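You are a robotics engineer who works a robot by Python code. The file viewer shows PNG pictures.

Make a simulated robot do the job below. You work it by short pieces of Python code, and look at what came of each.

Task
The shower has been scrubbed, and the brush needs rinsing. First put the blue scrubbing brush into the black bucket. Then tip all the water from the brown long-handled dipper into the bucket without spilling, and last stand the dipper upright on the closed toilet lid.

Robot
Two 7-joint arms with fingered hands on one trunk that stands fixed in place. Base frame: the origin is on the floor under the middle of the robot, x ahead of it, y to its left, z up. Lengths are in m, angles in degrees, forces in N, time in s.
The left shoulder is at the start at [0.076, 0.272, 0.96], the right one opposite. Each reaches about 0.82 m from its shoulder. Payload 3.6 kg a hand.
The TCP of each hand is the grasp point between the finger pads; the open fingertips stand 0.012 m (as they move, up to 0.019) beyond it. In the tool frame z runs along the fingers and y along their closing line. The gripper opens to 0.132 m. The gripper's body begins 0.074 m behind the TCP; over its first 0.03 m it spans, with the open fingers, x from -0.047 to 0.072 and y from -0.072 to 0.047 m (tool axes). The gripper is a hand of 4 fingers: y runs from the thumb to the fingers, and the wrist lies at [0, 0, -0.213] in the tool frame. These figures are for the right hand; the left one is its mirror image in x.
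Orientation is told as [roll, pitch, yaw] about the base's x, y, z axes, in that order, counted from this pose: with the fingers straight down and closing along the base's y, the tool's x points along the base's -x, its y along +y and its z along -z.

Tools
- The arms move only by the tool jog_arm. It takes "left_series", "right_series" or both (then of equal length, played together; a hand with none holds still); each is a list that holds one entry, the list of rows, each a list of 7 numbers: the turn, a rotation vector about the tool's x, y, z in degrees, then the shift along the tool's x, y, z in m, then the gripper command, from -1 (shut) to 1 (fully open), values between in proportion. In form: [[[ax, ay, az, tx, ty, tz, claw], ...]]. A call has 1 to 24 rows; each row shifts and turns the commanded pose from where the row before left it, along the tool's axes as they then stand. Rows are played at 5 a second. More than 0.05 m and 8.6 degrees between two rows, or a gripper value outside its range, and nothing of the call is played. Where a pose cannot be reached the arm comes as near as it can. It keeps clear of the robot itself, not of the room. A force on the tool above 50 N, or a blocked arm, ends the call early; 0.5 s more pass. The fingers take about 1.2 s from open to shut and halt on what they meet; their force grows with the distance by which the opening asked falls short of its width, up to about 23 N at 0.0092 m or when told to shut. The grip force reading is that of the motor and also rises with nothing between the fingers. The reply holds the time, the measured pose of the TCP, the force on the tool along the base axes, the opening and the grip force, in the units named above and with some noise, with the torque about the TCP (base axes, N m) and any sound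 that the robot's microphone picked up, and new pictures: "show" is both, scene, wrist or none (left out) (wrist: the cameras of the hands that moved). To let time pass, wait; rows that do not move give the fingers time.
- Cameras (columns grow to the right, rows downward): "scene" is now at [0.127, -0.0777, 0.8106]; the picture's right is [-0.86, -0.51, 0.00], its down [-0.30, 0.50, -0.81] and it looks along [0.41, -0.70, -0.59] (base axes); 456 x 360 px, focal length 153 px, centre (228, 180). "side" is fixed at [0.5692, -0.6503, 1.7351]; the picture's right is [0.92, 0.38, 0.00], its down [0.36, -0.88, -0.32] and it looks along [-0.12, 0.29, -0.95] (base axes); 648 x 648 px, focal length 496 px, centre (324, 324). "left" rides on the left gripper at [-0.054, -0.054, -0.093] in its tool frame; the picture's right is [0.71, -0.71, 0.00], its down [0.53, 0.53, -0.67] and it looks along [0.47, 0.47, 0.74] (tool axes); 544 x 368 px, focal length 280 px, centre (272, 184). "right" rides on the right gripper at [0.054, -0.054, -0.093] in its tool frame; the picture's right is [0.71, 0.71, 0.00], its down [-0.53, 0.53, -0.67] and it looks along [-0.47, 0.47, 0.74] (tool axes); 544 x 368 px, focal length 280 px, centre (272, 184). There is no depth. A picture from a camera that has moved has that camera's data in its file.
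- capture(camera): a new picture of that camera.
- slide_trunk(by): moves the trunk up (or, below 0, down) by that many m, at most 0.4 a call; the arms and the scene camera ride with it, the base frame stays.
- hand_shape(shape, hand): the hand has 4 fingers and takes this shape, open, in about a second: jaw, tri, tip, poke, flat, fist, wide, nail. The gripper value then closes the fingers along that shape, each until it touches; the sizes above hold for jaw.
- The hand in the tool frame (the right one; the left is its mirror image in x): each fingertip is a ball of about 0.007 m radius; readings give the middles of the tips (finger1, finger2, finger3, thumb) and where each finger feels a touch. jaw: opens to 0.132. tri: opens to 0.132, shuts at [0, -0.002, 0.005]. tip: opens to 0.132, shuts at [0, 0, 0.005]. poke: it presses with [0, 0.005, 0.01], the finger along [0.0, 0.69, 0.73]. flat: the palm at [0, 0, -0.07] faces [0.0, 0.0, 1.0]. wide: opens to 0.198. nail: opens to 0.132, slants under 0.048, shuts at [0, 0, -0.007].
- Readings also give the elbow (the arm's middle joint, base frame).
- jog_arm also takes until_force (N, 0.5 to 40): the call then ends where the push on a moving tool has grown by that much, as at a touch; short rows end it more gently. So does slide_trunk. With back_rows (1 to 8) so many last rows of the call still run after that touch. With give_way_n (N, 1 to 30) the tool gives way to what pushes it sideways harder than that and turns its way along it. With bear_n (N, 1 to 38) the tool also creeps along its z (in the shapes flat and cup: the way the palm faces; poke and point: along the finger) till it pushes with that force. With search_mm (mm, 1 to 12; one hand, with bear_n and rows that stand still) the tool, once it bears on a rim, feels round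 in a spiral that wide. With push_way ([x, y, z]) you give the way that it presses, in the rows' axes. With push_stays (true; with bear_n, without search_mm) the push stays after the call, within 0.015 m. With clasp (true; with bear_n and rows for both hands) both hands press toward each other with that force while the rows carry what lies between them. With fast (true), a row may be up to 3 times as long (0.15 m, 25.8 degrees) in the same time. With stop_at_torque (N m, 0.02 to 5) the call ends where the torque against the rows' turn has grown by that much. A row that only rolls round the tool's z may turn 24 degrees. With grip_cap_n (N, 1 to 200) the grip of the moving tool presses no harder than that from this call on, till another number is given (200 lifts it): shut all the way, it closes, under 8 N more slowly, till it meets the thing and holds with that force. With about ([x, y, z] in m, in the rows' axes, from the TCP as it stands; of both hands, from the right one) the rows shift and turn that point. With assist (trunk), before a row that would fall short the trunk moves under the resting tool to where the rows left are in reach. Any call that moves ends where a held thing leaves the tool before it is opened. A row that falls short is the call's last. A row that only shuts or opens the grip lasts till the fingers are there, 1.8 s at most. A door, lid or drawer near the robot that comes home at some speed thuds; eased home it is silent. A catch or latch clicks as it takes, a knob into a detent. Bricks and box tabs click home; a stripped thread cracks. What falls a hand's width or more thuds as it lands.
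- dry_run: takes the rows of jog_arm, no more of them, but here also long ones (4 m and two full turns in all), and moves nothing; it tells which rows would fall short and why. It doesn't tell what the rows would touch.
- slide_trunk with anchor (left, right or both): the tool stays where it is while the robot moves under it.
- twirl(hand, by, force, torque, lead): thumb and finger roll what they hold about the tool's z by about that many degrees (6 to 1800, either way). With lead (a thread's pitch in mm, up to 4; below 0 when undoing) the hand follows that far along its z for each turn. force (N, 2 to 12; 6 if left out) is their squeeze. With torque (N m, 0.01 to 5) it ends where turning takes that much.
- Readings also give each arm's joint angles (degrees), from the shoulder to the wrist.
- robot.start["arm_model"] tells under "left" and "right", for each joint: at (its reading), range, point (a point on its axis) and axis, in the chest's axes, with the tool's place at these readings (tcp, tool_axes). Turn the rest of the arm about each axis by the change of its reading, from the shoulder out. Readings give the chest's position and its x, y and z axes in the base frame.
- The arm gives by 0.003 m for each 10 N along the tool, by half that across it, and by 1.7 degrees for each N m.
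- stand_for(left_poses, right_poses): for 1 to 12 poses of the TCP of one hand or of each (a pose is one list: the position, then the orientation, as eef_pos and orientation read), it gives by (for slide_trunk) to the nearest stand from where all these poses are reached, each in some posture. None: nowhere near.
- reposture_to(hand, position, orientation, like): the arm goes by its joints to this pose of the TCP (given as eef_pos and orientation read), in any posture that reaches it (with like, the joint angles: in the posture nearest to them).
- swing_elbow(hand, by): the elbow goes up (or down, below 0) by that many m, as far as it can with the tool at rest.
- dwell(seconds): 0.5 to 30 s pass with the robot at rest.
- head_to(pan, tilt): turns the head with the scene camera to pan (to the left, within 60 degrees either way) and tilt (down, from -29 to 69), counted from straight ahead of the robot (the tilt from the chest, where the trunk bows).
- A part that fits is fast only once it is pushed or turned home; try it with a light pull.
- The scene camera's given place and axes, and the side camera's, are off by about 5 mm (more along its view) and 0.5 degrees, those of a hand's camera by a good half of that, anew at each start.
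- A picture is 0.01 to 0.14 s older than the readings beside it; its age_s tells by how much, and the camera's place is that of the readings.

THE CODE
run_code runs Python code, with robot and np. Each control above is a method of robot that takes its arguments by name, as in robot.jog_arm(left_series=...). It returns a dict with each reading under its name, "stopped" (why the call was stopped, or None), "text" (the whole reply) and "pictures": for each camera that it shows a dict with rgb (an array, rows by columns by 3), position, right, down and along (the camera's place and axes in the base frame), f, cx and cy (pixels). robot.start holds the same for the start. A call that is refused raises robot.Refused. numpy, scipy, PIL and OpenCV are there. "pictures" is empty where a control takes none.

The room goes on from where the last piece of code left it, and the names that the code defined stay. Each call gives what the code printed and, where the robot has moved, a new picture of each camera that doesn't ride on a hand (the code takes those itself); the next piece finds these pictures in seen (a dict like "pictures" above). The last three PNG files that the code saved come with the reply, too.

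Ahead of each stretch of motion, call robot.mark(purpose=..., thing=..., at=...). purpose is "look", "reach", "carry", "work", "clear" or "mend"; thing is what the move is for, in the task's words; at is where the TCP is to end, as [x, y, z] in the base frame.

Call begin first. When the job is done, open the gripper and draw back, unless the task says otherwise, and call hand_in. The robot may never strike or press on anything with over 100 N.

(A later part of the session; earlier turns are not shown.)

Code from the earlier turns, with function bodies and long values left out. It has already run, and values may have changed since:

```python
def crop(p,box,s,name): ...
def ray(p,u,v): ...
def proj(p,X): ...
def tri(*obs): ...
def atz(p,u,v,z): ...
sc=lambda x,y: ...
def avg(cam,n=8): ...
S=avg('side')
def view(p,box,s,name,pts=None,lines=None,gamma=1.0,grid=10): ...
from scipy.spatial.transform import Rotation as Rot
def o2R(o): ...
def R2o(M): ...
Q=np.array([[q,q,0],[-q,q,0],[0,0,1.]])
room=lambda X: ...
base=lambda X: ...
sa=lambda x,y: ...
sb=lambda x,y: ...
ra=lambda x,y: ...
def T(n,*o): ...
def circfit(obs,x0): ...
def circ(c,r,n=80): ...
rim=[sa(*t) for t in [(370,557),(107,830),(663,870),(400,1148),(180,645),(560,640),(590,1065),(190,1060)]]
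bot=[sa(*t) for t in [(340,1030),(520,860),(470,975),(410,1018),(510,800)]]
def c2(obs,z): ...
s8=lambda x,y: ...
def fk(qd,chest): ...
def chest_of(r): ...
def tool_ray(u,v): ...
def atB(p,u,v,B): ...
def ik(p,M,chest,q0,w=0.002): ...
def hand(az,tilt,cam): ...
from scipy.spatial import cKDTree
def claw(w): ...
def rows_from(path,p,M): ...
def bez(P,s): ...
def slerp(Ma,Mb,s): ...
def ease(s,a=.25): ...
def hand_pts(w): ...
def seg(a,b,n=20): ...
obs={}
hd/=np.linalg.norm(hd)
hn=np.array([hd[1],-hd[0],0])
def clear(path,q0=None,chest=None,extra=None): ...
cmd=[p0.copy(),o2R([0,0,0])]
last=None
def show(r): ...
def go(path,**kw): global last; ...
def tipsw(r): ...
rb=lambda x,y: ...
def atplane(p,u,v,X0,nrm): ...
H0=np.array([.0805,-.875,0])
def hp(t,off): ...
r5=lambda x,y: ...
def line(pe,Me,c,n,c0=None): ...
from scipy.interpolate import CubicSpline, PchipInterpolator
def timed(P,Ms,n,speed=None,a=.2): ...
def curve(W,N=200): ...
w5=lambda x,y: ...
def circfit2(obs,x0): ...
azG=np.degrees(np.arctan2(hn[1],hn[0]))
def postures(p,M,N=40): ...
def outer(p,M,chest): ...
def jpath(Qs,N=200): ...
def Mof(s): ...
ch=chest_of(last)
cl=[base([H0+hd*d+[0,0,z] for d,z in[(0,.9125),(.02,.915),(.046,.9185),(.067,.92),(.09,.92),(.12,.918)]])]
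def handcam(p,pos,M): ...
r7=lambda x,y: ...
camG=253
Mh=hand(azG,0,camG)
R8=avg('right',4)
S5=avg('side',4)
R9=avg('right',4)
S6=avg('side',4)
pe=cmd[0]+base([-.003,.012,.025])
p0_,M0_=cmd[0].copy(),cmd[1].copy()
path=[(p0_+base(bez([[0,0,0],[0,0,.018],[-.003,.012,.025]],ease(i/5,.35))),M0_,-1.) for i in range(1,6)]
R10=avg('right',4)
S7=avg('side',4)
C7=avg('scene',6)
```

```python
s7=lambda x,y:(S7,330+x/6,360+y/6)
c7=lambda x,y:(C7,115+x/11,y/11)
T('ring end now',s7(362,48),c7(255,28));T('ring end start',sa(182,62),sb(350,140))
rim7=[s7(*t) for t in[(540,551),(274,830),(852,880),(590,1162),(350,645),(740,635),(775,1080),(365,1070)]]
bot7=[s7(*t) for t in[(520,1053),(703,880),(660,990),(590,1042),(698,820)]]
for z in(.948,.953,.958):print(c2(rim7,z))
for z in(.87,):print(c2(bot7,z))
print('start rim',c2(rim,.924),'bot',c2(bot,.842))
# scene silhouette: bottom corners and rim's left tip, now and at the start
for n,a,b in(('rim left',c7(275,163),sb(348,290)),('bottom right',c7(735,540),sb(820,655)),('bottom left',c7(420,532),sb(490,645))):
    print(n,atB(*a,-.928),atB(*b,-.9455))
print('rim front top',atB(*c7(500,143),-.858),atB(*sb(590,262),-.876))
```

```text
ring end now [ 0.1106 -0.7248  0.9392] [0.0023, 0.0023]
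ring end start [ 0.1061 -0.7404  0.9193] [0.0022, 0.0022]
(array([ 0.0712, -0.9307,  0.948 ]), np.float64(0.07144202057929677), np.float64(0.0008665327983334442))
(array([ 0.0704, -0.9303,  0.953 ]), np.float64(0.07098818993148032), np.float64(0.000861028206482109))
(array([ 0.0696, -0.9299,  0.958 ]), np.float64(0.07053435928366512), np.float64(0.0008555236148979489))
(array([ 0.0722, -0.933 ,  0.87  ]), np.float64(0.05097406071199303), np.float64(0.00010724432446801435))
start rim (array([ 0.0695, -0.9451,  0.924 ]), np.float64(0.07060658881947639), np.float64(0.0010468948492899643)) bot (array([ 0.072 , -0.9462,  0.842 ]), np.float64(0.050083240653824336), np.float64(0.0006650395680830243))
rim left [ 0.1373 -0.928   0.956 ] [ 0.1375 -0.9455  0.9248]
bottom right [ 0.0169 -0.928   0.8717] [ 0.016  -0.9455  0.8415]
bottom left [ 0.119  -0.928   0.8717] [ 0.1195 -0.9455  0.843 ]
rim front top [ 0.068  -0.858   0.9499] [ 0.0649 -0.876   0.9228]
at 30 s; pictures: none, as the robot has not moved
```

```python
pm=np.array(last['right_eef_pos']);Mh=cmd[1].copy()
off=pm-cmd[0];print('meas-cmd',off)
def Dframe(yaw,pitch,roll=0):
    """dipper axes in base; y points to the handle (room heading yaw); pitch>0 tips the far lip down"""
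    return Q.T@Rot.from_euler('ZXY',[yaw-90,pitch,roll],degrees=True).as_matrix()
D0=Dframe(78.8,-2.8);print(room(D0.T))
Dp_t=Mh.T@(base([.070,-.930,.954])-cmd[0]);DR_t=Mh.T@D0    # rim centre and axes in the (commanded) tool frame
dp=np.vstack([circ([0,0,-.084*s],.0712-.018*s,28) for s in np.linspace(0,1,6)]+[circ([0,0,-.084],.03,10),[[x,y,-.004] for x in(-.013,.013) for y in np.linspace(.07,.208,10)]])
dip=np.c_[Dp_t+dp@DR_t.T,np.zeros(len(dp))]
LIP=np.array([0,-.069,0]);BOT=np.array([0,0,-.084])
def pose(ptD,X,yaw,pitch,roll=0):
    D=Dframe(yaw,pitch,roll);M=D@DR_t.T
    return base(X)-D@ptD-M@Dp_t,M
# water left at each tilt
g=np.stack(np.meshgrid(np.arange(-.07,.07,.002),np.arange(-.07,.07,.002),np.arange(-.081,0,.002)),-1).reshape(-1,3)
g=g[np.hypot(g[:,0],g[:,1])<.0665+g[:,2]/.082*.0165]
for th in(0,25,30,35,40,45,50,60,70,80):
    up=np.array([0,np.sin(np.radians(th)),np.cos(np.radians(th))]);print(th,round(((g-[0,-.0665,0])@up<0).sum()*8e-6,3),end='; ')
print('now',(g[:,2]<-.047).sum()*8e-6)
obs['lid']=np.array([[a,b,z] for a in np.arange(-.015,.345,.005) for b in np.arange(-.78,-.36,.005) for z in(.44,.42,.40,.37) if ((a-.163)/.176)**2+((b+.575)/.21)**2<1.02 and (z==.44 or ((a-.163)/.176)**2+((b+.575)/.21)**2>.9)])
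obs['water']=np.array([[a,b,.33] for a in np.arange(-.23,-.03,.01) for b in np.arange(-.62,-.5,.01)])
for k in('dhandle','cup'):obs.pop(k,None)
BC=np.array([-.136,-.565])
for th in(0,20,35,50,65,80,105):
    for yaw in(35,20,5,-10):
        for z in np.arange(.36,.6,.01):
            p,M=pose(LIP,[*BC,z],yaw,th);o,_=clear([(p,M,-1.)],extra=dip)
            if min(o['lid'][0],o['bucket'][0],o['water'][0])>=.022:break
        print(th,yaw,round(z,2),room(p).round(3),'wrist',room(p-M[:,2]*.213).round(2),outer(p,M,ch))
```

```text
meas-cmd [0.0004 0.0009 0.002 ]
[[ 0.981  -0.1942  0.    ]
 [ 0.194   0.9798 -0.0488]
 [ 0.0095  0.0479  0.9988]]
0 0.88; 25 0.504; 30 0.428; 35 0.35; 40 0.273; 45 0.211; 50 0.154; 60 0.073; 70 0.022; 80 0.0; now 0.305704
0 35 0.54 [ 0.006 -0.452  0.536] wrist [-0.12 -0.28  0.54] (-0.339, 0.43)
0 20 0.55 [ 0.03  -0.493  0.546] wrist [-0.05 -0.29  0.55] (-0.293, 0.43)
0 5 0.55 [ 0.043 -0.538  0.546] wrist [ 0.02 -0.33  0.55] (-0.237, 0.46)
0 -10 0.55 [ 0.044 -0.585  0.546] wrist [ 0.08 -0.38  0.55] (-0.18, 0.49)
20 35 0.51 [-0.002 -0.457  0.568] wrist [-0.13 -0.28  0.57] (-0.358, 0.4)
20 20 0.52 [ 0.021 -0.496  0.578] wrist [-0.05 -0.3   0.58] (-0.313, 0.4)
20 5 0.51 [ 0.034 -0.539  0.568] wrist [ 0.01 -0.33  0.57] (-0.253, 0.44)
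20 -10 0.51 [ 0.035 -0.584  0.568] wrist [ 0.07 -0.37  0.57] (-0.198, 0.47)
35 35 0.49 [-0.019 -0.469  0.59 ] wrist [-0.14 -0.3   0.59] (-0.376, 0.38)
35 20 0.49 [ 0.002 -0.503  0.59 ] wrist [-0.07 -0.3   0.59] (-0.331, 0.39)
35 5 0.49 [ 0.013 -0.541  0.59 ] wrist [-0.01 -0.33  0.59] (-0.278, 0.41)
35 -10 0.49 [ 0.014 -0.58   0.59 ] wrist [ 0.05 -0.37  0.59] (-0.224, 0.44)
50 35 0.47 [-0.045 -0.487  0.606] wrist [-0.17 -0.31  0.6 ] (-0.393, 0.37)
50 20 0.47 [-0.028 -0.514  0.606] wrist [-0.1  -0.31  0.6 ] (-0.356, 0.37)
50 5 0.46 [-0.018 -0.543  0.596] wrist [-0.04 -0.33  0.59] (-0.304, 0.4)
50 -10 0.47 [-0.016 -0.575  0.606] wrist [ 0.02 -0.36  0.6 ] (-0.256, 0.42)
65 35 0.45 [-0.077 -0.51   0.612] wrist [-0.2  -0.34  0.61] (-0.408, 0.37)
65 20 0.45 [-0.065 -0.527  0.612] wrist [-0.14 -0.33  0.61] (-0.379, 0.37)
65 5 0.43 [-0.057 -0.547  0.592] wrist [-0.08 -0.33  0.59] (-0.331, 0.39)
65 -10 0.44 [-0.055 -0.568  0.602] wrist [-0.02 -0.36  0.6 ] (-0.288, 0.4)
80 35 0.41 [-0.113 -0.536  0.587] wrist [-0.24 -0.36  0.58] (-0.408, 0.41)
80 20 0.41 [-0.107 -0.542  0.587] wrist [-0.18 -0.34  0.58] (-0.389, 0.4)
80 5 0.36 [-0.102 -0.551  0.537] wrist [-0.12 -0.34  0.53] (-0.335, 0.44)
80 -10 0.38 [-0.099 -0.56   0.557] wrist [-0.06 -0.35  0.55] (-0.305, 0.43)
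105 35 0.36 [-0.178 -0.58   0.536] wrist [-0.3  -0.41  0.53] (-0.392, 0.49)
105 20 0.36 [-0.18  -0.569  0.536] wrist [-0.25 -0.37  0.53] (-0.388, 0.46)
105 5 0.36 [-0.18  -0.558  0.536] wrist [-0.2  -0.35  0.53] (-0.372, 0.45)
105 -10 0.36 [-0.176 -0.547  0.536] wrist [-0.14 -0.34  0.53] (-0.344, 0.44)
at 30 s; pictures: none, as the robot has not moved
```

```python
qn=np.array(last['right_joint angles']);ch=chest_of(last)
Dnow=cmd[1]@DR_t
lip0=room(cmd[0]+cmd[1]@Dp_t+Dnow@LIP);print(lip0)
def dcurve(W,pt,N=200,wr=.0015):
    W=np.array(W,float);t=np.r_[0,np.cumsum(np.linalg.norm(np.diff(W[:,:3],axis=0),axis=1)+wr*np.linalg.norm(np.diff(W[:,3:],axis=0),axis=1))]
    X=PchipInterpolator(t,W)(np.linspace(0,t[-1],N));pm=[pose(pt,x[:3],*x[3:]) for x in X]
    return np.array([a for a,b in pm]),[b for a,b in pm],X
trees={k:cKDTree(v) for k,v in obs.items()}
def sim(path,q0,chest,every=3):
    o={k:9 for k in obs};el=[]
    H=np.vstack([hand_pts(.015),dip])
    for i,(p,M,c) in enumerate(path):
        q0,e=ik(p,M,chest,q0);E=room(fk(q0,chest)[2][3]);el.append(E[0])
        X=room(p+H[:,:3]@M.T);d={k:(t.query(X)[0]-H[:,3]).min() for k,t in trees.items()}
        for k in o:o[k]=min(o[k],round(float(d[k]),3))
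        if every and (i%every==0 or i==len(path)-1):print(i,q0.round(),round(e,2),'elbow',E.round(2),outer(p,M,chest),'lid %.3f bk %.3f wt %.3f'%(d['lid'],d['bucket'],d['water']))
    print({k:v for k,v in o.items() if v<.12},'elbow min',round(min(el),3));return q0
Wc=[[*lip0,78.8,-2.8],[.06,-.93,.955,74,0],[.035,-.80,.945,55,0],[-.02,-.68,.85,38,0],[-.10,-.59,.66,38,0],[-.15,-.556,.505,45,4]]
P,Ms,X=dcurve(Wc,LIP);pc=[(p,M,-1.) for p,M in timed(P,Ms,24,None,.22)]
q1=sim(pc,qn,ch)
Wp=[[-.15,-.556,.505,45,4],[-.153,-.556,.45,48,22],[-.155,-.556,.425,48,37],[-.157,-.558,.415,42,52],[-.157,-.562,.41,22,70],[-.145,-.565,.385,0,90],[-.14,-.565,.38,-6,103]]
P,Ms,X=dcurve(Wp,LIP);pp=[(p,M,-1.) for p,M in timed(P,Ms,24,None,.1)]
q2=sim(pp,q1,ch,2)
```

```text
[ 0.0566 -0.9976  0.9574]
0 [ 59.  94. -56.  71.  18.  42. 109.] 0.0 elbow [-0.28 -0.53  0.97] (-0.274, 0.53) lid 0.441 bk 0.550 wt 0.569
3 [ 51. 102. -50.  92.  35.  27.  96.] 0.0 elbow [-0.31 -0.51  1.  ] (-0.313, 0.47) lid 0.434 bk 0.551 wt 0.562
6 [ 51. 109. -49. 128. 154.  28. -20.] 0.0 elbow [-0.33 -0.49  1.03] (-0.338, 0.33) lid 0.424 bk 0.539 wt 0.549
9 [ 128.   78. -147.  144.  161.   89.  -13.] 1.37 elbow [-0.17 -0.53  1.09] (-0.291, 0.24) lid 0.362 bk 0.467 wt 0.474
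12 [  90.   67. -132.  144.  140.  115.  -21.] 2.65 elbow [-0.13 -0.57  0.95] (-0.33, 0.23) lid 0.272 bk 0.377 wt 0.382
15 [  56.   64. -117.  141.  120.  115.  -34.] 0.0 elbow [-0.2  -0.54  0.83] (-0.366, 0.29) lid 0.173 bk 0.278 wt 0.283
18 [  41.   56. -118.  122.  111.  115.  -25.] 0.0 elbow [-0.21 -0.5   0.76] (-0.37, 0.38) lid 0.070 bk 0.175 wt 0.178
21 [  34.   50. -121.  107.  107.  114.  -13.] 0.0 elbow [-0.22 -0.48  0.73] (-0.363, 0.44) lid 0.033 bk 0.108 wt 0.106
23 [  33.   49. -121.  103.  107.  114.  -11.] 0.0 elbow [-0.23 -0.47  0.72] (-0.36, 0.46) lid 0.035 bk 0.095 wt 0.092
{'tank': 0.08, 'boxes': 0.028, 'caddy': 0.061, 'lid': 0.033, 'bucket': 0.095, 'tankbody': 0.08, 'water': 0.092} elbow min -0.328
0 [  33.   49. -121.  103.  106.  113.   -9.] 0.0 elbow [-0.23 -0.47  0.72] (-0.361, 0.46) lid 0.035 bk 0.092 wt 0.088
2 [  32.   50. -122.  102.  104.  112.    1.] 0.0 elbow [-0.23 -0.47  0.72] (-0.365, 0.46) lid 0.034 bk 0.075 wt 0.063
4 [  32.   53. -122.  103.  103.  112.   13.] 0.0 elbow [-0.24 -0.47  0.73] (-0.373, 0.46) lid 0.035 bk 0.063 wt 0.044
6 [  32.   57. -122.  105.  101.  112.   25.] 0.0 elbow [-0.25 -0.48  0.75] (-0.383, 0.45) lid 0.035 bk 0.059 wt 0.038
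8 [  32.   61. -121.  109.  102.  112.   36.] 0.0 elbow [-0.27 -0.49  0.77] (-0.392, 0.43) lid 0.031 bk 0.063 wt 0.042
10 [  33.   65. -118.  112.  106.  113.   46.] 0.0 elbow [-0.27 -0.5   0.78] (-0.395, 0.42) lid 0.025 bk 0.072 wt 0.050
12 [  32.   66. -113.  115.  113.  115.   53.] 0.0 elbow [-0.28 -0.5   0.79] (-0.392, 0.41) lid 0.026 bk 0.082 wt 0.059
14 [  27.   68. -104.  117.  117.  115.   58.] 0.0 elbow [-0.29 -0.49  0.79] (-0.387, 0.4) lid 0.033 bk 0.090 wt 0.067
16 [ 21.  67. -93. 117. 122. 115.  63.] 0.0 elbow [-0.31 -0.48  0.78] (-0.377, 0.4) lid 0.040 bk 0.094 wt 0.069
18 [ 14.  64. -81. 115. 125. 115.  68.] 0.0 elbow [-0.32 -0.46  0.77] (-0.364, 0.41) lid 0.046 bk 0.091 wt 0.058
20 [  8.  62. -72. 113. 126. 115.  76.] 0.0 elbow [-0.33 -0.44  0.76] (-0.36, 0.42) lid 0.050 bk 0.093 wt 0.051
22 [  4.  61. -68. 112. 126. 115.  85.] 0.0 elbow [-0.34 -0.42  0.75] (-0.362, 0.42) lid 0.051 bk 0.101 wt 0.048
23 [  3.  61. -68. 112. 126. 115.  86.] 0.0 elbow [-0.35 -0.42  0.75] (-0.362, 0.42) lid 0.051 bk 0.102 wt 0.048
{'lid': 0.024, 'bucket': 0.059, 'water': 0.038} elbow min -0.346
at 30 s; pictures: none, as the robot has not moved
```

```python
view(S,(0,230,80,320),8,'a.png',gamma=.8)
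CEN=np.array([0,0,0.])
cen0=room(cmd[0]+cmd[1]@Dp_t)
def lip2cen(w):
    p,M=pose(LIP,w[:3],*w[3:]);return [*room(p+M@Dp_t),*w[3:]]
arr=lip2cen([-.15,-.556,.505,45,4]);print(cen0,arr)
for name,mid in dict(
  a=[[.085,-.86,.953,78,0],[.15,-.735,.925,76,0],[.155,-.69,.80,72,0],[.06,-.62,.635,60,0],[-.06,-.535,.56,48,1]],
  b=[[.09,-.86,.953,78,0],[.18,-.735,.925,74,0],[.18,-.685,.79,66,0],[.07,-.61,.635,54,0],[-.06,-.535,.56,46,1]]).items():
    print(name)
    P,Ms,X=dcurve([[*cen0,78.8,-2.8]]+mid+[arr],CEN);pc=[(p,M,-1.) for p,M in timed(P,Ms,36,None,.15)]
    q1=sim(pc,qn,ch)
    q2=sim(pp,q1,ch,4)
```

```text
[ 0.07  -0.93   0.954] [np.float64(-0.1013284829821419), np.float64(-0.507328482982142), np.float64(0.5098131966883447), 45, 4]
a
0 [ 59.  93. -56.  70.  17.  42. 109.] 0.0 elbow [-0.28 -0.53  0.97] (-0.272, 0.54) lid 0.441 bk 0.550 wt 0.570
3 [ 55.  99. -53.  82.  25.  36. 104.] 0.0 elbow [-0.3  -0.52  0.99] (-0.298, 0.5) lid 0.435 bk 0.549 wt 0.565
6 [ 48. 105. -48. 101.  45.  25.  86.] 0.0 elbow [-0.32 -0.5   1.01] (-0.325, 0.44) lid 0.427 bk 0.547 wt 0.554
9 [ 42. 103. -39. 116.  83.  14.  45.] 0.0 elbow [-0.32 -0.5   1.  ] (-0.324, 0.38) lid 0.415 bk 0.536 wt 0.540
12 [ 49.  99. -52. 126. 125.  22.  -2.] 0.0 elbow [-0.31 -0.52  0.98] (-0.318, 0.34) lid 0.371 bk 0.492 wt 0.496
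15 [ 45.  91. -58. 127. 124.  31. -13.] 0.0 elbow [-0.29 -0.53  0.93] (-0.311, 0.34) lid 0.300 bk 0.420 wt 0.425
18 [ 39.  82. -63. 126. 120.  41. -20.] 0.0 elbow [-0.28 -0.53  0.88] (-0.308, 0.35) lid 0.230 bk 0.350 wt 0.356
21 [ 31.  75. -67. 124. 112.  50. -21.] 0.0 elbow [-0.29 -0.51  0.84] (-0.322, 0.36) lid 0.166 bk 0.279 wt 0.293
24 [ 22.  70. -70. 120. 104.  59. -22.] 0.0 elbow [-0.3  -0.49  0.8 ] (-0.338, 0.38) lid 0.110 bk 0.215 wt 0.224
27 [ 13.  65. -73. 119.  97.  70. -24.] 0.0 elbow [-0.32 -0.46  0.77] (-0.357, 0.39) lid 0.071 bk 0.176 wt 0.181
30 [  6.  59. -76. 113.  90.  79. -22.] 0.0 elbow [-0.34 -0.42  0.74] (-0.368, 0.42) lid 0.033 bk 0.138 wt 0.141
33 [  2.  55. -78. 105.  87.  83. -16.] 0.0 elbow [-0.34 -0.4   0.73] (-0.362, 0.45) lid 0.032 bk 0.103 wt 0.101
35 [  2.  54. -78. 104.  86.  84. -14.] 0.0 elbow [-0.34 -0.39  0.72] (-0.36, 0.46) lid 0.035 bk 0.095 wt 0.092
{'tank': 0.056, 'boxes': 0.027, 'caddy': 0.06, 'lid': 0.023, 'bucket': 0.095, 'tankbody': 0.053, 'water': 0.092} elbow min -0.34
0 [  2.  54. -79. 103.  86.  84. -13.] 0.0 elbow [-0.34 -0.39  0.72] (-0.361, 0.46) lid 0.035 bk 0.092 wt 0.088
4 [  2.  58. -80. 103.  84.  85.  11.] 0.0 elbow [-0.35 -0.4   0.74] (-0.373, 0.46) lid 0.035 bk 0.063 wt 0.044
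8 [  1.  66. -79. 109.  87.  87.  34.] 0.0 elbow [-0.36 -0.42  0.77] (-0.392, 0.43) lid 0.031 bk 0.063 wt 0.042
12 [  0.  67. -72. 115.  99.  92.  46.] 0.0 elbow [-0.37 -0.43  0.78] (-0.392, 0.41) lid 0.026 bk 0.082 wt 0.059
16 [ -1.  64. -64. 116. 111.  99.  55.] 0.0 elbow [-0.36 -0.42  0.77] (-0.377, 0.4) lid 0.040 bk 0.094 wt 0.069
20 [ -4.  58. -57. 113. 118. 106.  69.] 0.0 elbow [-0.36 -0.39  0.74] (-0.36, 0.42) lid 0.050 bk 0.093 wt 0.051
23 [ -7.  57. -54. 111. 118. 107.  80.] 0.0 elbow [-0.37 -0.38  0.74] (-0.362, 0.42) lid 0.051 bk 0.102 wt 0.048
{'lid': 0.024, 'bucket': 0.059, 'water': 0.038} elbow min -0.368
b
0 [ 59.  93. -56.  70.  17.  42. 109.] 0.0 elbow [-0.28 -0.53  0.97] (-0.272, 0.54) lid 0.441 bk 0.550 wt 0.569
3 [ 55.  99. -53.  83.  25.  35. 104.] 0.0 elbow [-0.3  -0.52  0.99] (-0.298, 0.5) lid 0.434 bk 0.549 wt 0.565
6 [ 48. 103. -46. 102.  44.  22.  87.] 0.0 elbow [-0.32 -0.51  1.  ] (-0.318, 0.44) lid 0.427 bk 0.547 wt 0.554
9 [ 31.  89. -18. 113.  53.  -2.  68.] 0.0 elbow [-0.31 -0.52  0.93] (-0.303, 0.39) lid 0.416 bk 0.536 wt 0.541
12 [ 26.  66.  -8. 124.  33. -24.  70.] 0.0 elbow [-0.27 -0.51  0.81] (-0.287, 0.34) lid 0.375 bk 0.495 wt 0.501
15 [ 19.  50. -10. 125.  17. -27.  67.] 0.0 elbow [-0.26 -0.46  0.73] (-0.276, 0.34) lid 0.300 bk 0.420 wt 0.427
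18 [ 11.  35. -12. 123.   2. -24.  62.] 0.0 elbow [-0.25 -0.39  0.67] (-0.268, 0.36) lid 0.227 bk 0.349 wt 0.358
21 [ -1.  24. -11. 122.  -8. -15.  59.] 0.0 elbow [-0.27 -0.31  0.64] (-0.291, 0.37) lid 0.163 bk 0.280 wt 0.296
24 [-14.  15.  -9. 119. -14.  -3.  55.] 0.0 elbow [-0.28 -0.22  0.64] (-0.317, 0.38) lid 0.109 bk 0.215 wt 0.226
27 [-26.   7.  -6. 117. -16.   9.  52.] 0.0 elbow [-0.3  -0.14  0.66] (-0.346, 0.39) lid 0.071 bk 0.176 wt 0.181
30 [-35.   3.  -4. 112. -15.  23.  50.] 0.0 elbow [-0.31 -0.1   0.69] (-0.364, 0.41) lid 0.033 bk 0.139 wt 0.142
33 [-37.   2.  -2. 104. -13.  33.  50.] 0.0 elbow [-0.31 -0.09  0.7 ] (-0.362, 0.45) lid 0.032 bk 0.103 wt 0.101
35 [-37.   2.  -2. 102. -13.  35.  50.] 0.0 elbow [-0.31 -0.09  0.7 ] (-0.36, 0.46) lid 0.035 bk 0.095 wt 0.092
{'tank': 0.058, 'boxes': 0.027, 'caddy': 0.06, 'lid': 0.023, 'bucket': 0.095, 'wallR': 0.112, 'tankbody': 0.053, 'water': 0.092} elbow min -0.316
0 [-37.   3.  -2. 101. -12.  36.  51.] 0.0 elbow [-0.31 -0.09  0.7 ] (-0.361, 0.46) lid 0.035 bk 0.092 wt 0.088
4 [-38.  11.  -5. 101.  -3.  37.  68.] 0.0 elbow [-0.34 -0.11  0.71] (-0.373, 0.46) lid 0.035 bk 0.063 wt 0.044
8 [-39.  17.  -3. 107.   9.  33.  84.] 0.0 elbow [-0.37 -0.13  0.72] (-0.392, 0.43) lid 0.031 bk 0.063 wt 0.042
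12 [-37.   7.   4. 114.  19.  22.  89.] 0.0 elbow [-0.33 -0.1   0.7 ] (-0.392, 0.41) lid 0.026 bk 0.082 wt 0.059
16 [-31. -10.  14. 115.  26.  16.  88.] 0.0 elbow [-0.25 -0.08  0.68] (-0.377, 0.4) lid 0.040 bk 0.094 wt 0.069
20 [-24. -20.  23. 112.  34.  19.  91.] 0.0 elbow [-0.18 -0.07  0.66] (-0.36, 0.42) lid 0.050 bk 0.093 wt 0.051
23 [-24. -20.  24. 110.  39.  22.  97.] 0.0 elbow [-0.19 -0.07  0.67] (-0.362, 0.42) lid 0.051 bk 0.102 wt 0.048
{'lid': 0.024, 'bucket': 0.059, 'water': 0.038} elbow min -0.37
at 30 s; pictures: a.png
```

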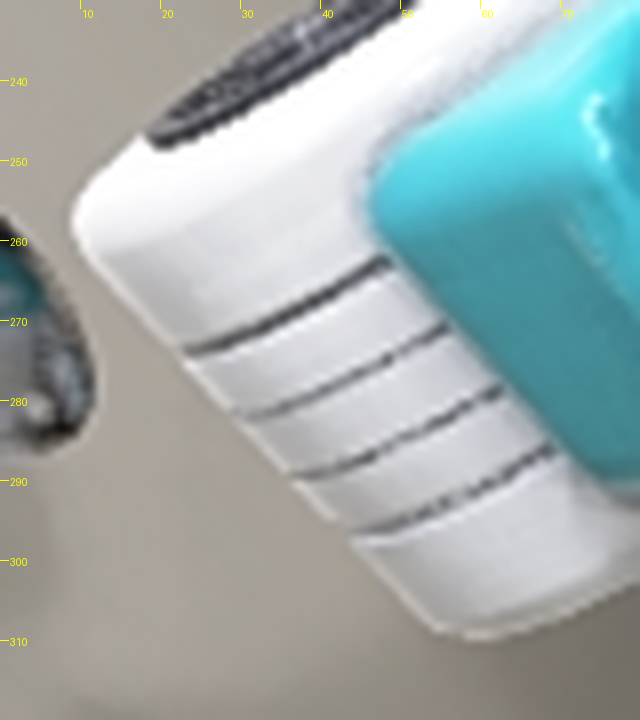

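```python
arrL=[-.150,-.553,.52,40,6]
arr=lip2cen(arrL)
mid=[[.087,-.86,.953,78,0],[.15,-.735,.925,77,0],[.155,-.69,.80,73,0],[.06,-.62,.645,60,0],[-.06,-.535,.57,46,2]]
P,Ms,X=dcurve([[*cen0,78.8,-2.8]]+mid+[arr],CEN);pc=[(p,M,-1.) for p,M in timed(P,Ms,36,None,.15)]
q1=sim(pc,qn,ch,6)
Wp=[arrL,[-.153,-.552,.465,42,22],[-.155,-.552,.432,41,37],[-.158,-.555,.425,32,52],[-.157,-.561,.41,12,70],[-.145,-.565,.385,-6,90],[-.14,-.565,.38,-10,103]]
P,Ms,X=dcurve(Wp,LIP);pp=[(p,M,-1.) for p,M in timed(P,Ms,24,None,.1)]
q2=sim(pp,q1,ch,2)
Ws=[lip2cen(Wp[-1]),[-.10,-.565,.52,-6,70],[-.03,-.568,.585,6,32],[.08,-.573,.585,22,5],[.145,-.575,.56,30,0],[.15,-.575,.53,30,0]]
P,Ms,X=dcurve(Ws,CEN);ps=[(p,M,-1.) for p,M in timed(P,Ms,24,None,.15)]
q3=sim(ps,q2,ch,3)
coarse=pc[2::3]+pp[3::4]+ps[3::4]
print(len(coarse));print(robot.dry_run(right_series=[rows_from(coarse,*cmd)])['text'])
rows=np.array(rows_from(pc,*cmd));print(np.linalg.norm(rows[:,3:6],axis=1).round(3))
```

```text
0 [ 59.  93. -56.  70.  17.  42. 109.] 0.0 elbow [-0.28 -0.53  0.97] (-0.272, 0.54) lid 0.441 bk 0.550 wt 0.570
6 [ 48. 104. -48. 100.  43.  25.  88.] 0.0 elbow [-0.32 -0.5   1.01] (-0.323, 0.44) lid 0.427 bk 0.547 wt 0.555
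12 [ 45. 100. -47. 125. 118.  19.   5.] 0.0 elbow [-0.31 -0.51  0.98] (-0.321, 0.34) lid 0.379 bk 0.501 wt 0.504
18 [ 38.  83. -60. 126. 120.  37. -18.] 0.0 elbow [-0.29 -0.53  0.89] (-0.31, 0.35) lid 0.244 bk 0.364 wt 0.369
24 [ 22.  71. -67. 123. 106.  57. -23.] 0.0 elbow [-0.3  -0.49  0.81] (-0.339, 0.37) lid 0.127 bk 0.233 wt 0.243
30 [  5.  60. -73. 118.  93.  77. -25.] 0.0 elbow [-0.34 -0.42  0.75] (-0.369, 0.4) lid 0.050 bk 0.156 wt 0.159
35 [  0.  53. -74. 109.  90.  84. -18.] 0.0 elbow [-0.34 -0.39  0.72] (-0.36, 0.43) lid 0.033 bk 0.113 wt 0.108
{'tank': 0.055, 'boxes': 0.027, 'caddy': 0.06, 'lid': 0.03, 'bucket': 0.113, 'tankbody': 0.052, 'water': 0.108} elbow min -0.343
0 [  0.  53. -74. 109.  89.  84. -17.] 0.0 elbow [-0.34 -0.39  0.72] (-0.361, 0.43) lid 0.032 bk 0.109 wt 0.104
2 [  0.  54. -75. 108.  88.  84.  -6.] 0.0 elbow [-0.35 -0.39  0.73] (-0.364, 0.44) lid 0.030 bk 0.089 wt 0.078
4 [ -0.  56. -75. 107.  88.  85.   7.] 0.0 elbow [-0.35 -0.39  0.73] (-0.368, 0.44) lid 0.027 bk 0.071 wt 0.055
6 [ -1.  59. -75. 109.  88.  85.  19.] 0.0 elbow [-0.36 -0.4   0.75] (-0.376, 0.43) lid 0.025 bk 0.064 wt 0.045
8 [ -1.  62. -72. 113.  93.  87.  26.] 0.0 elbow [-0.36 -0.41  0.76] (-0.383, 0.42) lid 0.022 bk 0.072 wt 0.051
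10 [ -2.  62. -68. 116.  98.  90.  32.] 0.0 elbow [-0.36 -0.41  0.76] (-0.382, 0.41) lid 0.021 bk 0.079 wt 0.058
12 [ -2.  61. -64. 117. 104.  93.  37.] 0.0 elbow [-0.36 -0.41  0.76] (-0.376, 0.4) lid 0.026 bk 0.086 wt 0.062
14 [ -3.  59. -60. 117. 109.  97.  41.] 0.0 elbow [-0.36 -0.4   0.75] (-0.367, 0.4) lid 0.035 bk 0.091 wt 0.066
16 [ -4.  57. -55. 116. 113. 100.  47.] 0.0 elbow [-0.36 -0.39  0.74] (-0.359, 0.4) lid 0.043 bk 0.093 wt 0.067
18 [ -4.  54. -52. 114. 115. 103.  54.] 0.0 elbow [-0.35 -0.38  0.73] (-0.348, 0.41) lid 0.048 bk 0.090 wt 0.058
20 [ -7.  52. -49. 112. 116. 104.  64.] 0.0 elbow [-0.36 -0.37  0.72] (-0.348, 0.42) lid 0.047 bk 0.093 wt 0.051
22 [-10.  51. -47. 111. 116. 105.  74.] 0.0 elbow [-0.37 -0.36  0.73] (-0.353, 0.42) lid 0.050 bk 0.101 wt 0.048
23 [-10.  51. -47. 111. 116. 105.  76.] 0.0 elbow [-0.37 -0.36  0.73] (-0.354, 0.42) lid 0.050 bk 0.102 wt 0.048
{'lid': 0.019, 'bucket': 0.064, 'water': 0.045} elbow min -0.369
0 [-10.  51. -47. 111. 116. 105.  74.] 0.0 elbow [-0.37 -0.36  0.73] (-0.354, 0.42) lid 0.049 bk 0.102 wt 0.050
3 [ -4.  51. -48. 117. 117. 108.  54.] 0.0 elbow [-0.35 -0.38  0.72] (-0.342, 0.39) lid 0.035 bk 0.104 wt 0.077
6 [  5.  50. -51. 121. 119. 110.  26.] 0.0 elbow [-0.31 -0.4   0.71] (-0.313, 0.38) lid 0.026 bk 0.113 wt 0.110
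9 [ 15.  48. -55. 122. 120. 111.   3.] 0.0 elbow [-0.27 -0.43  0.7 ] (-0.282, 0.37) lid 0.034 bk 0.131 wt 0.131
12 [ 22.  45. -60. 120. 122. 110. -16.] 0.0 elbow [-0.23 -0.44  0.7 ] (-0.256, 0.38) lid 0.049 bk 0.152 wt 0.153
15 [ 28.  41. -67. 112. 123. 106. -29.] 0.0 elbow [-0.19 -0.45  0.69] (-0.224, 0.41) lid 0.048 bk 0.153 wt 0.159
18 [ 34.  36. -73. 102. 125.  98. -39.] 0.0 elbow [-0.15 -0.45  0.69] (-0.188, 0.45) lid 0.056 bk 0.163 wt 0.178
21 [ 39.  27. -77.  85. 125.  88. -36.] 0.0 elbow [-0.1  -0.43  0.68] (-0.135, 0.51) lid 0.025 bk 0.160 wt 0.191
23 [ 39.  25. -78.  80. 124.  86. -33.] 0.0 elbow [-0.1  -0.42  0.67] (-0.123, 0.53) lid 0.006 bk 0.146 wt 0.179
{'lid': 0.006, 'bucket': 0.102, 'wallR': 0.054, 'water': 0.05} elbow min -0.368
24
every row is in reach
right fingertips at the last pose, as now bent (base frame): [[0.542, -0.179, 0.535], [0.533, -0.194, 0.535], [0.536, -0.209, 0.516], [0.536, -0.184, 0.516]]
[0.002 0.007 0.011 0.015 0.02  0.023 0.024 0.024 0.024 0.024 0.024 0.024 0.024 0.024 0.024 0.024 0.024 0.024 0.024 0.024 0.024 0.024 0.024 0.024 0.024 0.024
 0.024 0.024 0.024 0.024 0.023 0.02  0.015 0.011 0.007 0.002]
at 30 s; pictures: scene, side
```

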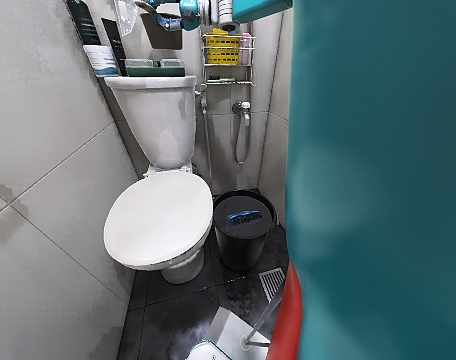

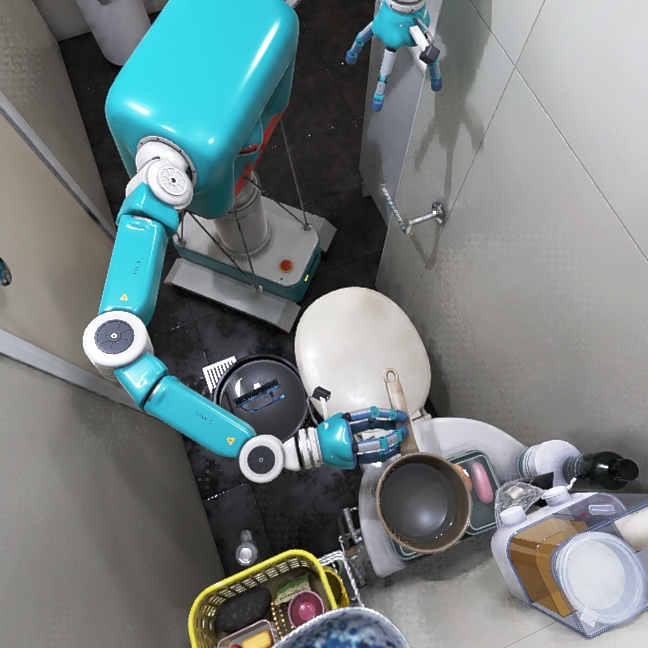

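```python
P,Ms,X=dcurve([[*cen0,78.8,-2.8]]+mid+[arr],CEN,N=300)
k=int(np.argmin(abs(X[:,2]-.71)));print(k,X[k])
pc1=[(p,M,-1.) for p,M in timed(P[:k+1],Ms[:k+1],20,None,.2)]
Prest,Mrest=P[k:],Ms[k:]
d1=robot.dry_run(right_series=[rows_from(pc1,*cmd)])['text'];print(d1)
if d1.startswith('every'):
    robot.mark(purpose='carry',thing='brown long-handled dipper',at=[float(x) for x in P[-1]])
    r=go(pc1)
    R11=avg('right',2);view(R11,(150,30,400,290),4,'a.png',gamma=.8)
    def dl():
        p,M=np.array(last['right_eef_pos'])-off,cmd[1];c=p+M@Dp_t;D=M@DR_t
        return [c+circ([0,0,0],.0708)@D.T,c+circ([0,0,-.084],.052)@D.T,c+np.array([[0,.07,-.008],[0,.14,-.002],[0,.209,-.004]])@D.T]
    S8=avg('side',3);S8['cx']=S['cx'];S8['cy']=S['cy'];view(S8,(240,240,460,480),5,'b.png',lines=dl())
```

```text
170 [ 0.1177 -0.6543  0.7092 66.8153  0.    ]
every row is in reach
right fingertips at the last pose, as now bent (base frame): [[0.497, -0.264, 0.714], [0.499, -0.282, 0.714], [0.51, -0.292, 0.696], [0.495, -0.272, 0.695]]
t 34.5 stop None room [ 0.1515 -0.5461  0.7082] err [-0.0006  0.0006  0.003 ] angerr 0.18
  right_force [0.0, 0.4, -3.4]
  right_ft_torque [0.36, 0.22, -0.01]
  right_width 0.0106
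  right_finger_force 23.0
  right_fingertips [[0.014, -0.0002, 0.0091], [0.0003, 0.0086, 0.0036], [-0.0197, -0.0002, 0.0103], [0.0006, -0.0133, 0.0043]]
  right_joint angles [28.7, 77.0, -60.0, 125.5, 114.5, 44.5, -22.4]
  elbow [-0.298  -0.5122  0.8449] chest [0.0385, -0.0002, 0.9303]
right_touch: [[0.0116, -0.0024, 0.0103], [-0.0014, 0.0065, 0.0055], [-0.0194, 0.0028, 0.0102], [0.0024, -0.0102, 0.0045]]
right joints allow a turn about the tool's z of: [260.0, -160.0]
at 34 s; pictures: scene, side, a.png, b.png
```

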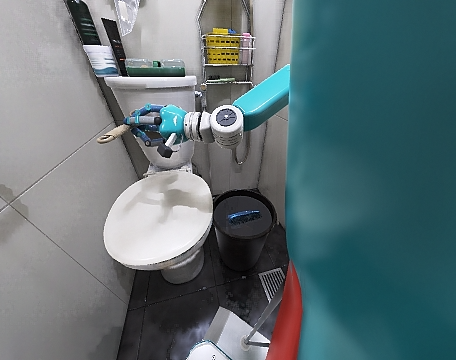

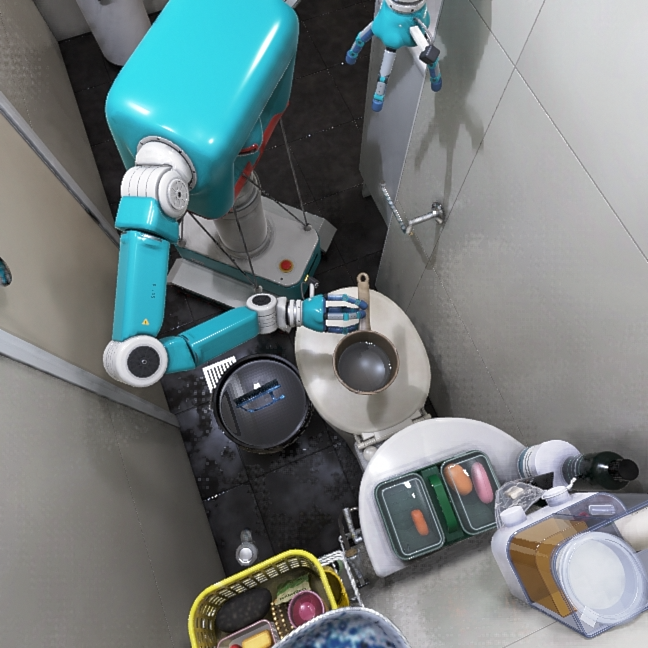

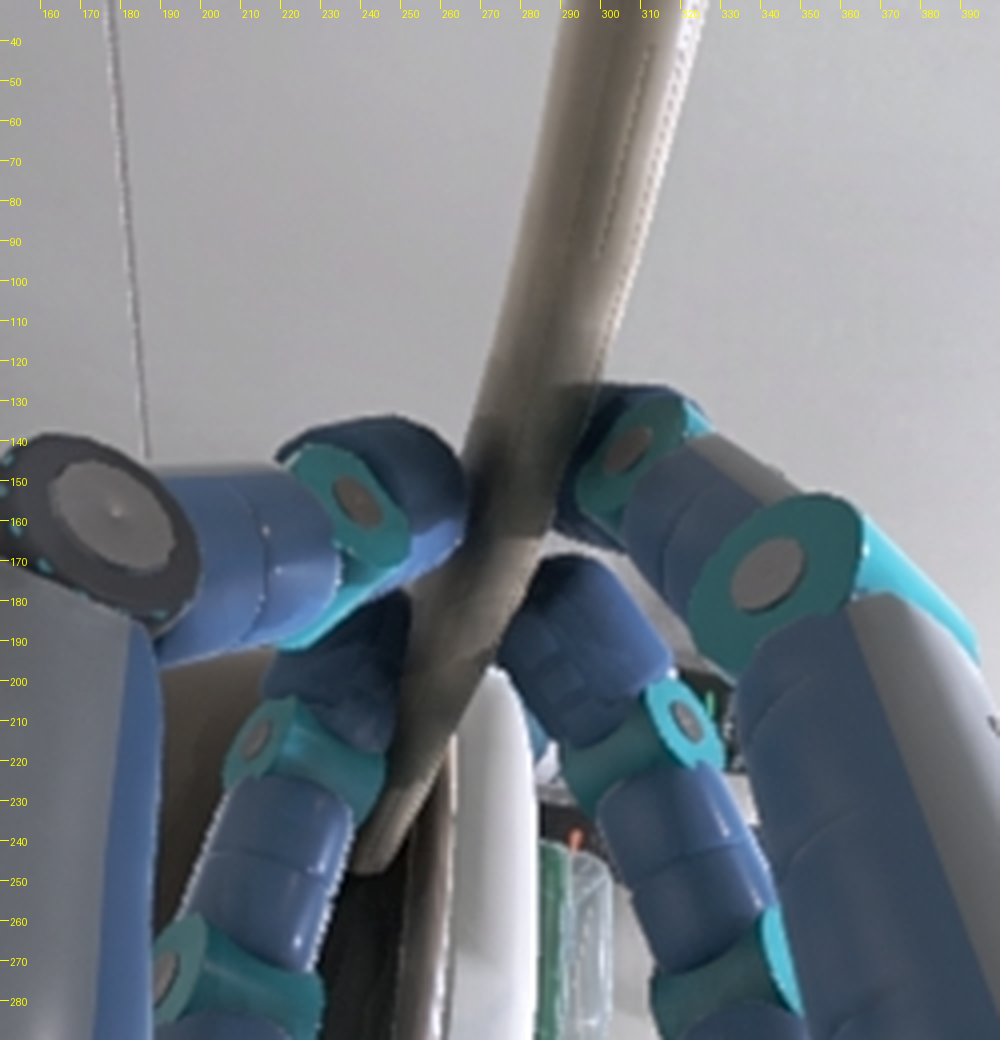

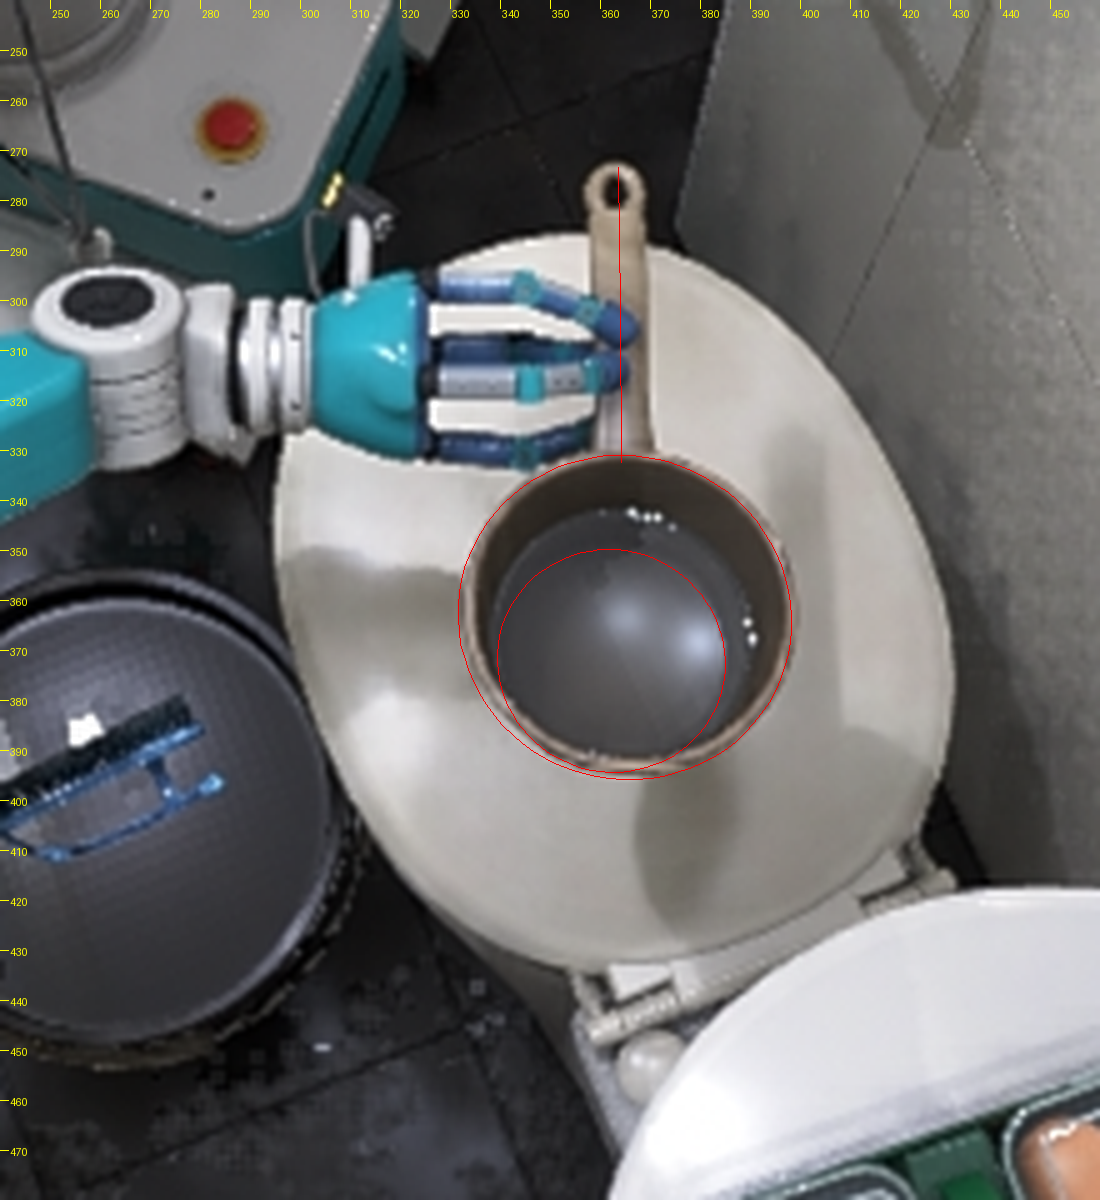

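```python
qn=np.array(last['right_joint angles']);ch=chest_of(last)
DR_t=DR_t@Rot.from_euler('x',-1.3,degrees=True).as_matrix();Dp_t=Dp_t+DR_t[:,2]*.0025
def Dstate(pt):
    D=cmd[1]@DR_t;e=Rot.from_matrix(Q@D).as_euler('ZXY',degrees=True)
    return [*room(cmd[0]+cmd[1]@Dp_t+D@pt),e[0]+90,e[1]]
print(Dstate(CEN))
Wp=[[-.153,-.552,.465,42,22],[-.155,-.552,.434,41,37],[-.158,-.555,.425,32,52],[-.157,-.561,.41,12,70],[-.145,-.565,.385,-6,90],[-.14,-.565,.38,-10,103]]
P,Ms,X=dcurve([Dstate(CEN),[.05,-.61,.638,58,0],[-.06,-.535,.572,46,2],lip2cen([-.150,-.553,.515,42,9]),lip2cen(Wp[0])],CEN)
pc2=[(p,M,-1.) for p,M in timed(P,Ms,18,None,.22)]
q1=sim(pc2,qn,ch,3)
d1=robot.dry_run(right_series=[rows_from(pc2,*cmd)])['text'];print(d1)
if d1.startswith('every'):
    robot.mark(purpose='carry',thing='brown long-handled dipper',at=[float(x) for x in P[-1]])
    r=go(pc2)
    S8=avg('side',3);S8['cx']=S['cx'];S8['cy']=S['cy'];view(S8,(170,280,350,470),6,'a.png',lines=dl(),gamma=.8)
    C8=avg('scene',4);view(C8,(170,130,300,280),7,'b.png',lines=dl(),gamma=.7)
```

```text
[np.float64(0.11776430861925494), np.float64(-0.654221133613844), np.float64(0.71173719096028), np.float64(66.81526999457387), np.float64(-1.2999999997142544)]
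0 [ 28.  76. -60. 125. 114.  45. -22.] 0.0 elbow [-0.3  -0.51  0.84] (-0.322, 0.36) lid 0.183 bk 0.297 wt 0.310
3 [ 23.  72. -63. 124. 109.  52. -24.] 0.0 elbow [-0.3  -0.5   0.81] (-0.333, 0.36) lid 0.143 bk 0.252 wt 0.263
6 [ 13.  66. -66. 122. 102.  63. -25.] 0.0 elbow [-0.32 -0.46  0.78] (-0.351, 0.38) lid 0.092 bk 0.197 wt 0.203
9 [  4.  61. -69. 119.  94.  74. -25.] 0.0 elbow [-0.34 -0.42  0.75] (-0.369, 0.39) lid 0.057 bk 0.162 wt 0.165
12 [ -2.  55. -72. 111.  87.  82. -14.] 0.0 elbow [-0.35 -0.38  0.73] (-0.369, 0.43) lid 0.032 bk 0.110 wt 0.102
15 [ -2.  55. -73. 108.  87.  82.   0.] 0.0 elbow [-0.35 -0.38  0.73] (-0.368, 0.44) lid 0.029 bk 0.080 wt 0.066
17 [ -2.  55. -73. 108.  87.  82.   3.] 0.0 elbow [-0.35 -0.38  0.73] (-0.368, 0.44) lid 0.027 bk 0.075 wt 0.060
{'tank': 0.097, 'lid': 0.027, 'bucket': 0.075, 'tankbody': 0.101, 'water': 0.06} elbow min -0.354
every row is in reach
right fingertips at the last pose, as now bent (base frame): [[0.289, -0.321, 0.542], [0.283, -0.337, 0.536], [0.289, -0.341, 0.514], [0.284, -0.319, 0.523]]
t 39.3 stop None room [-0.0338 -0.432   0.5297] err [ 0.0018 -0.0006  0.0006] angerr 0.12
  right_force [-0.4, 0.3, -4.0]
  right_ft_torque [0.35, 0.07, -0.02]
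  right_width 0.0114
  right_finger_force 23.5
  right_fingertips [[0.0128, 0.0, 0.0091], [0.0003, 0.0086, 0.0036], [-0.0188, -0.0006, 0.0092], [-0.0005, -0.0131, 0.0023]]
  right_joint angles [-2.2, 55.2, -72.1, 108.1, 86.4, 82.1, 2.8]
  elbow [-0.3589 -0.3804  0.731 ] chest [0.039, 0.0002, 0.9309]
right_touch: [[0.0107, -0.0018, 0.0089], [-0.0023, 0.0068, 0.0062], [-0.0178, 0.0025, 0.0111], [0.0015, -0.0107, 0.0041]]
right joints allow a turn about the tool's z of: [170.0, -170.0]
at 41 s; pictures: scene, side, a.png, b.png
```

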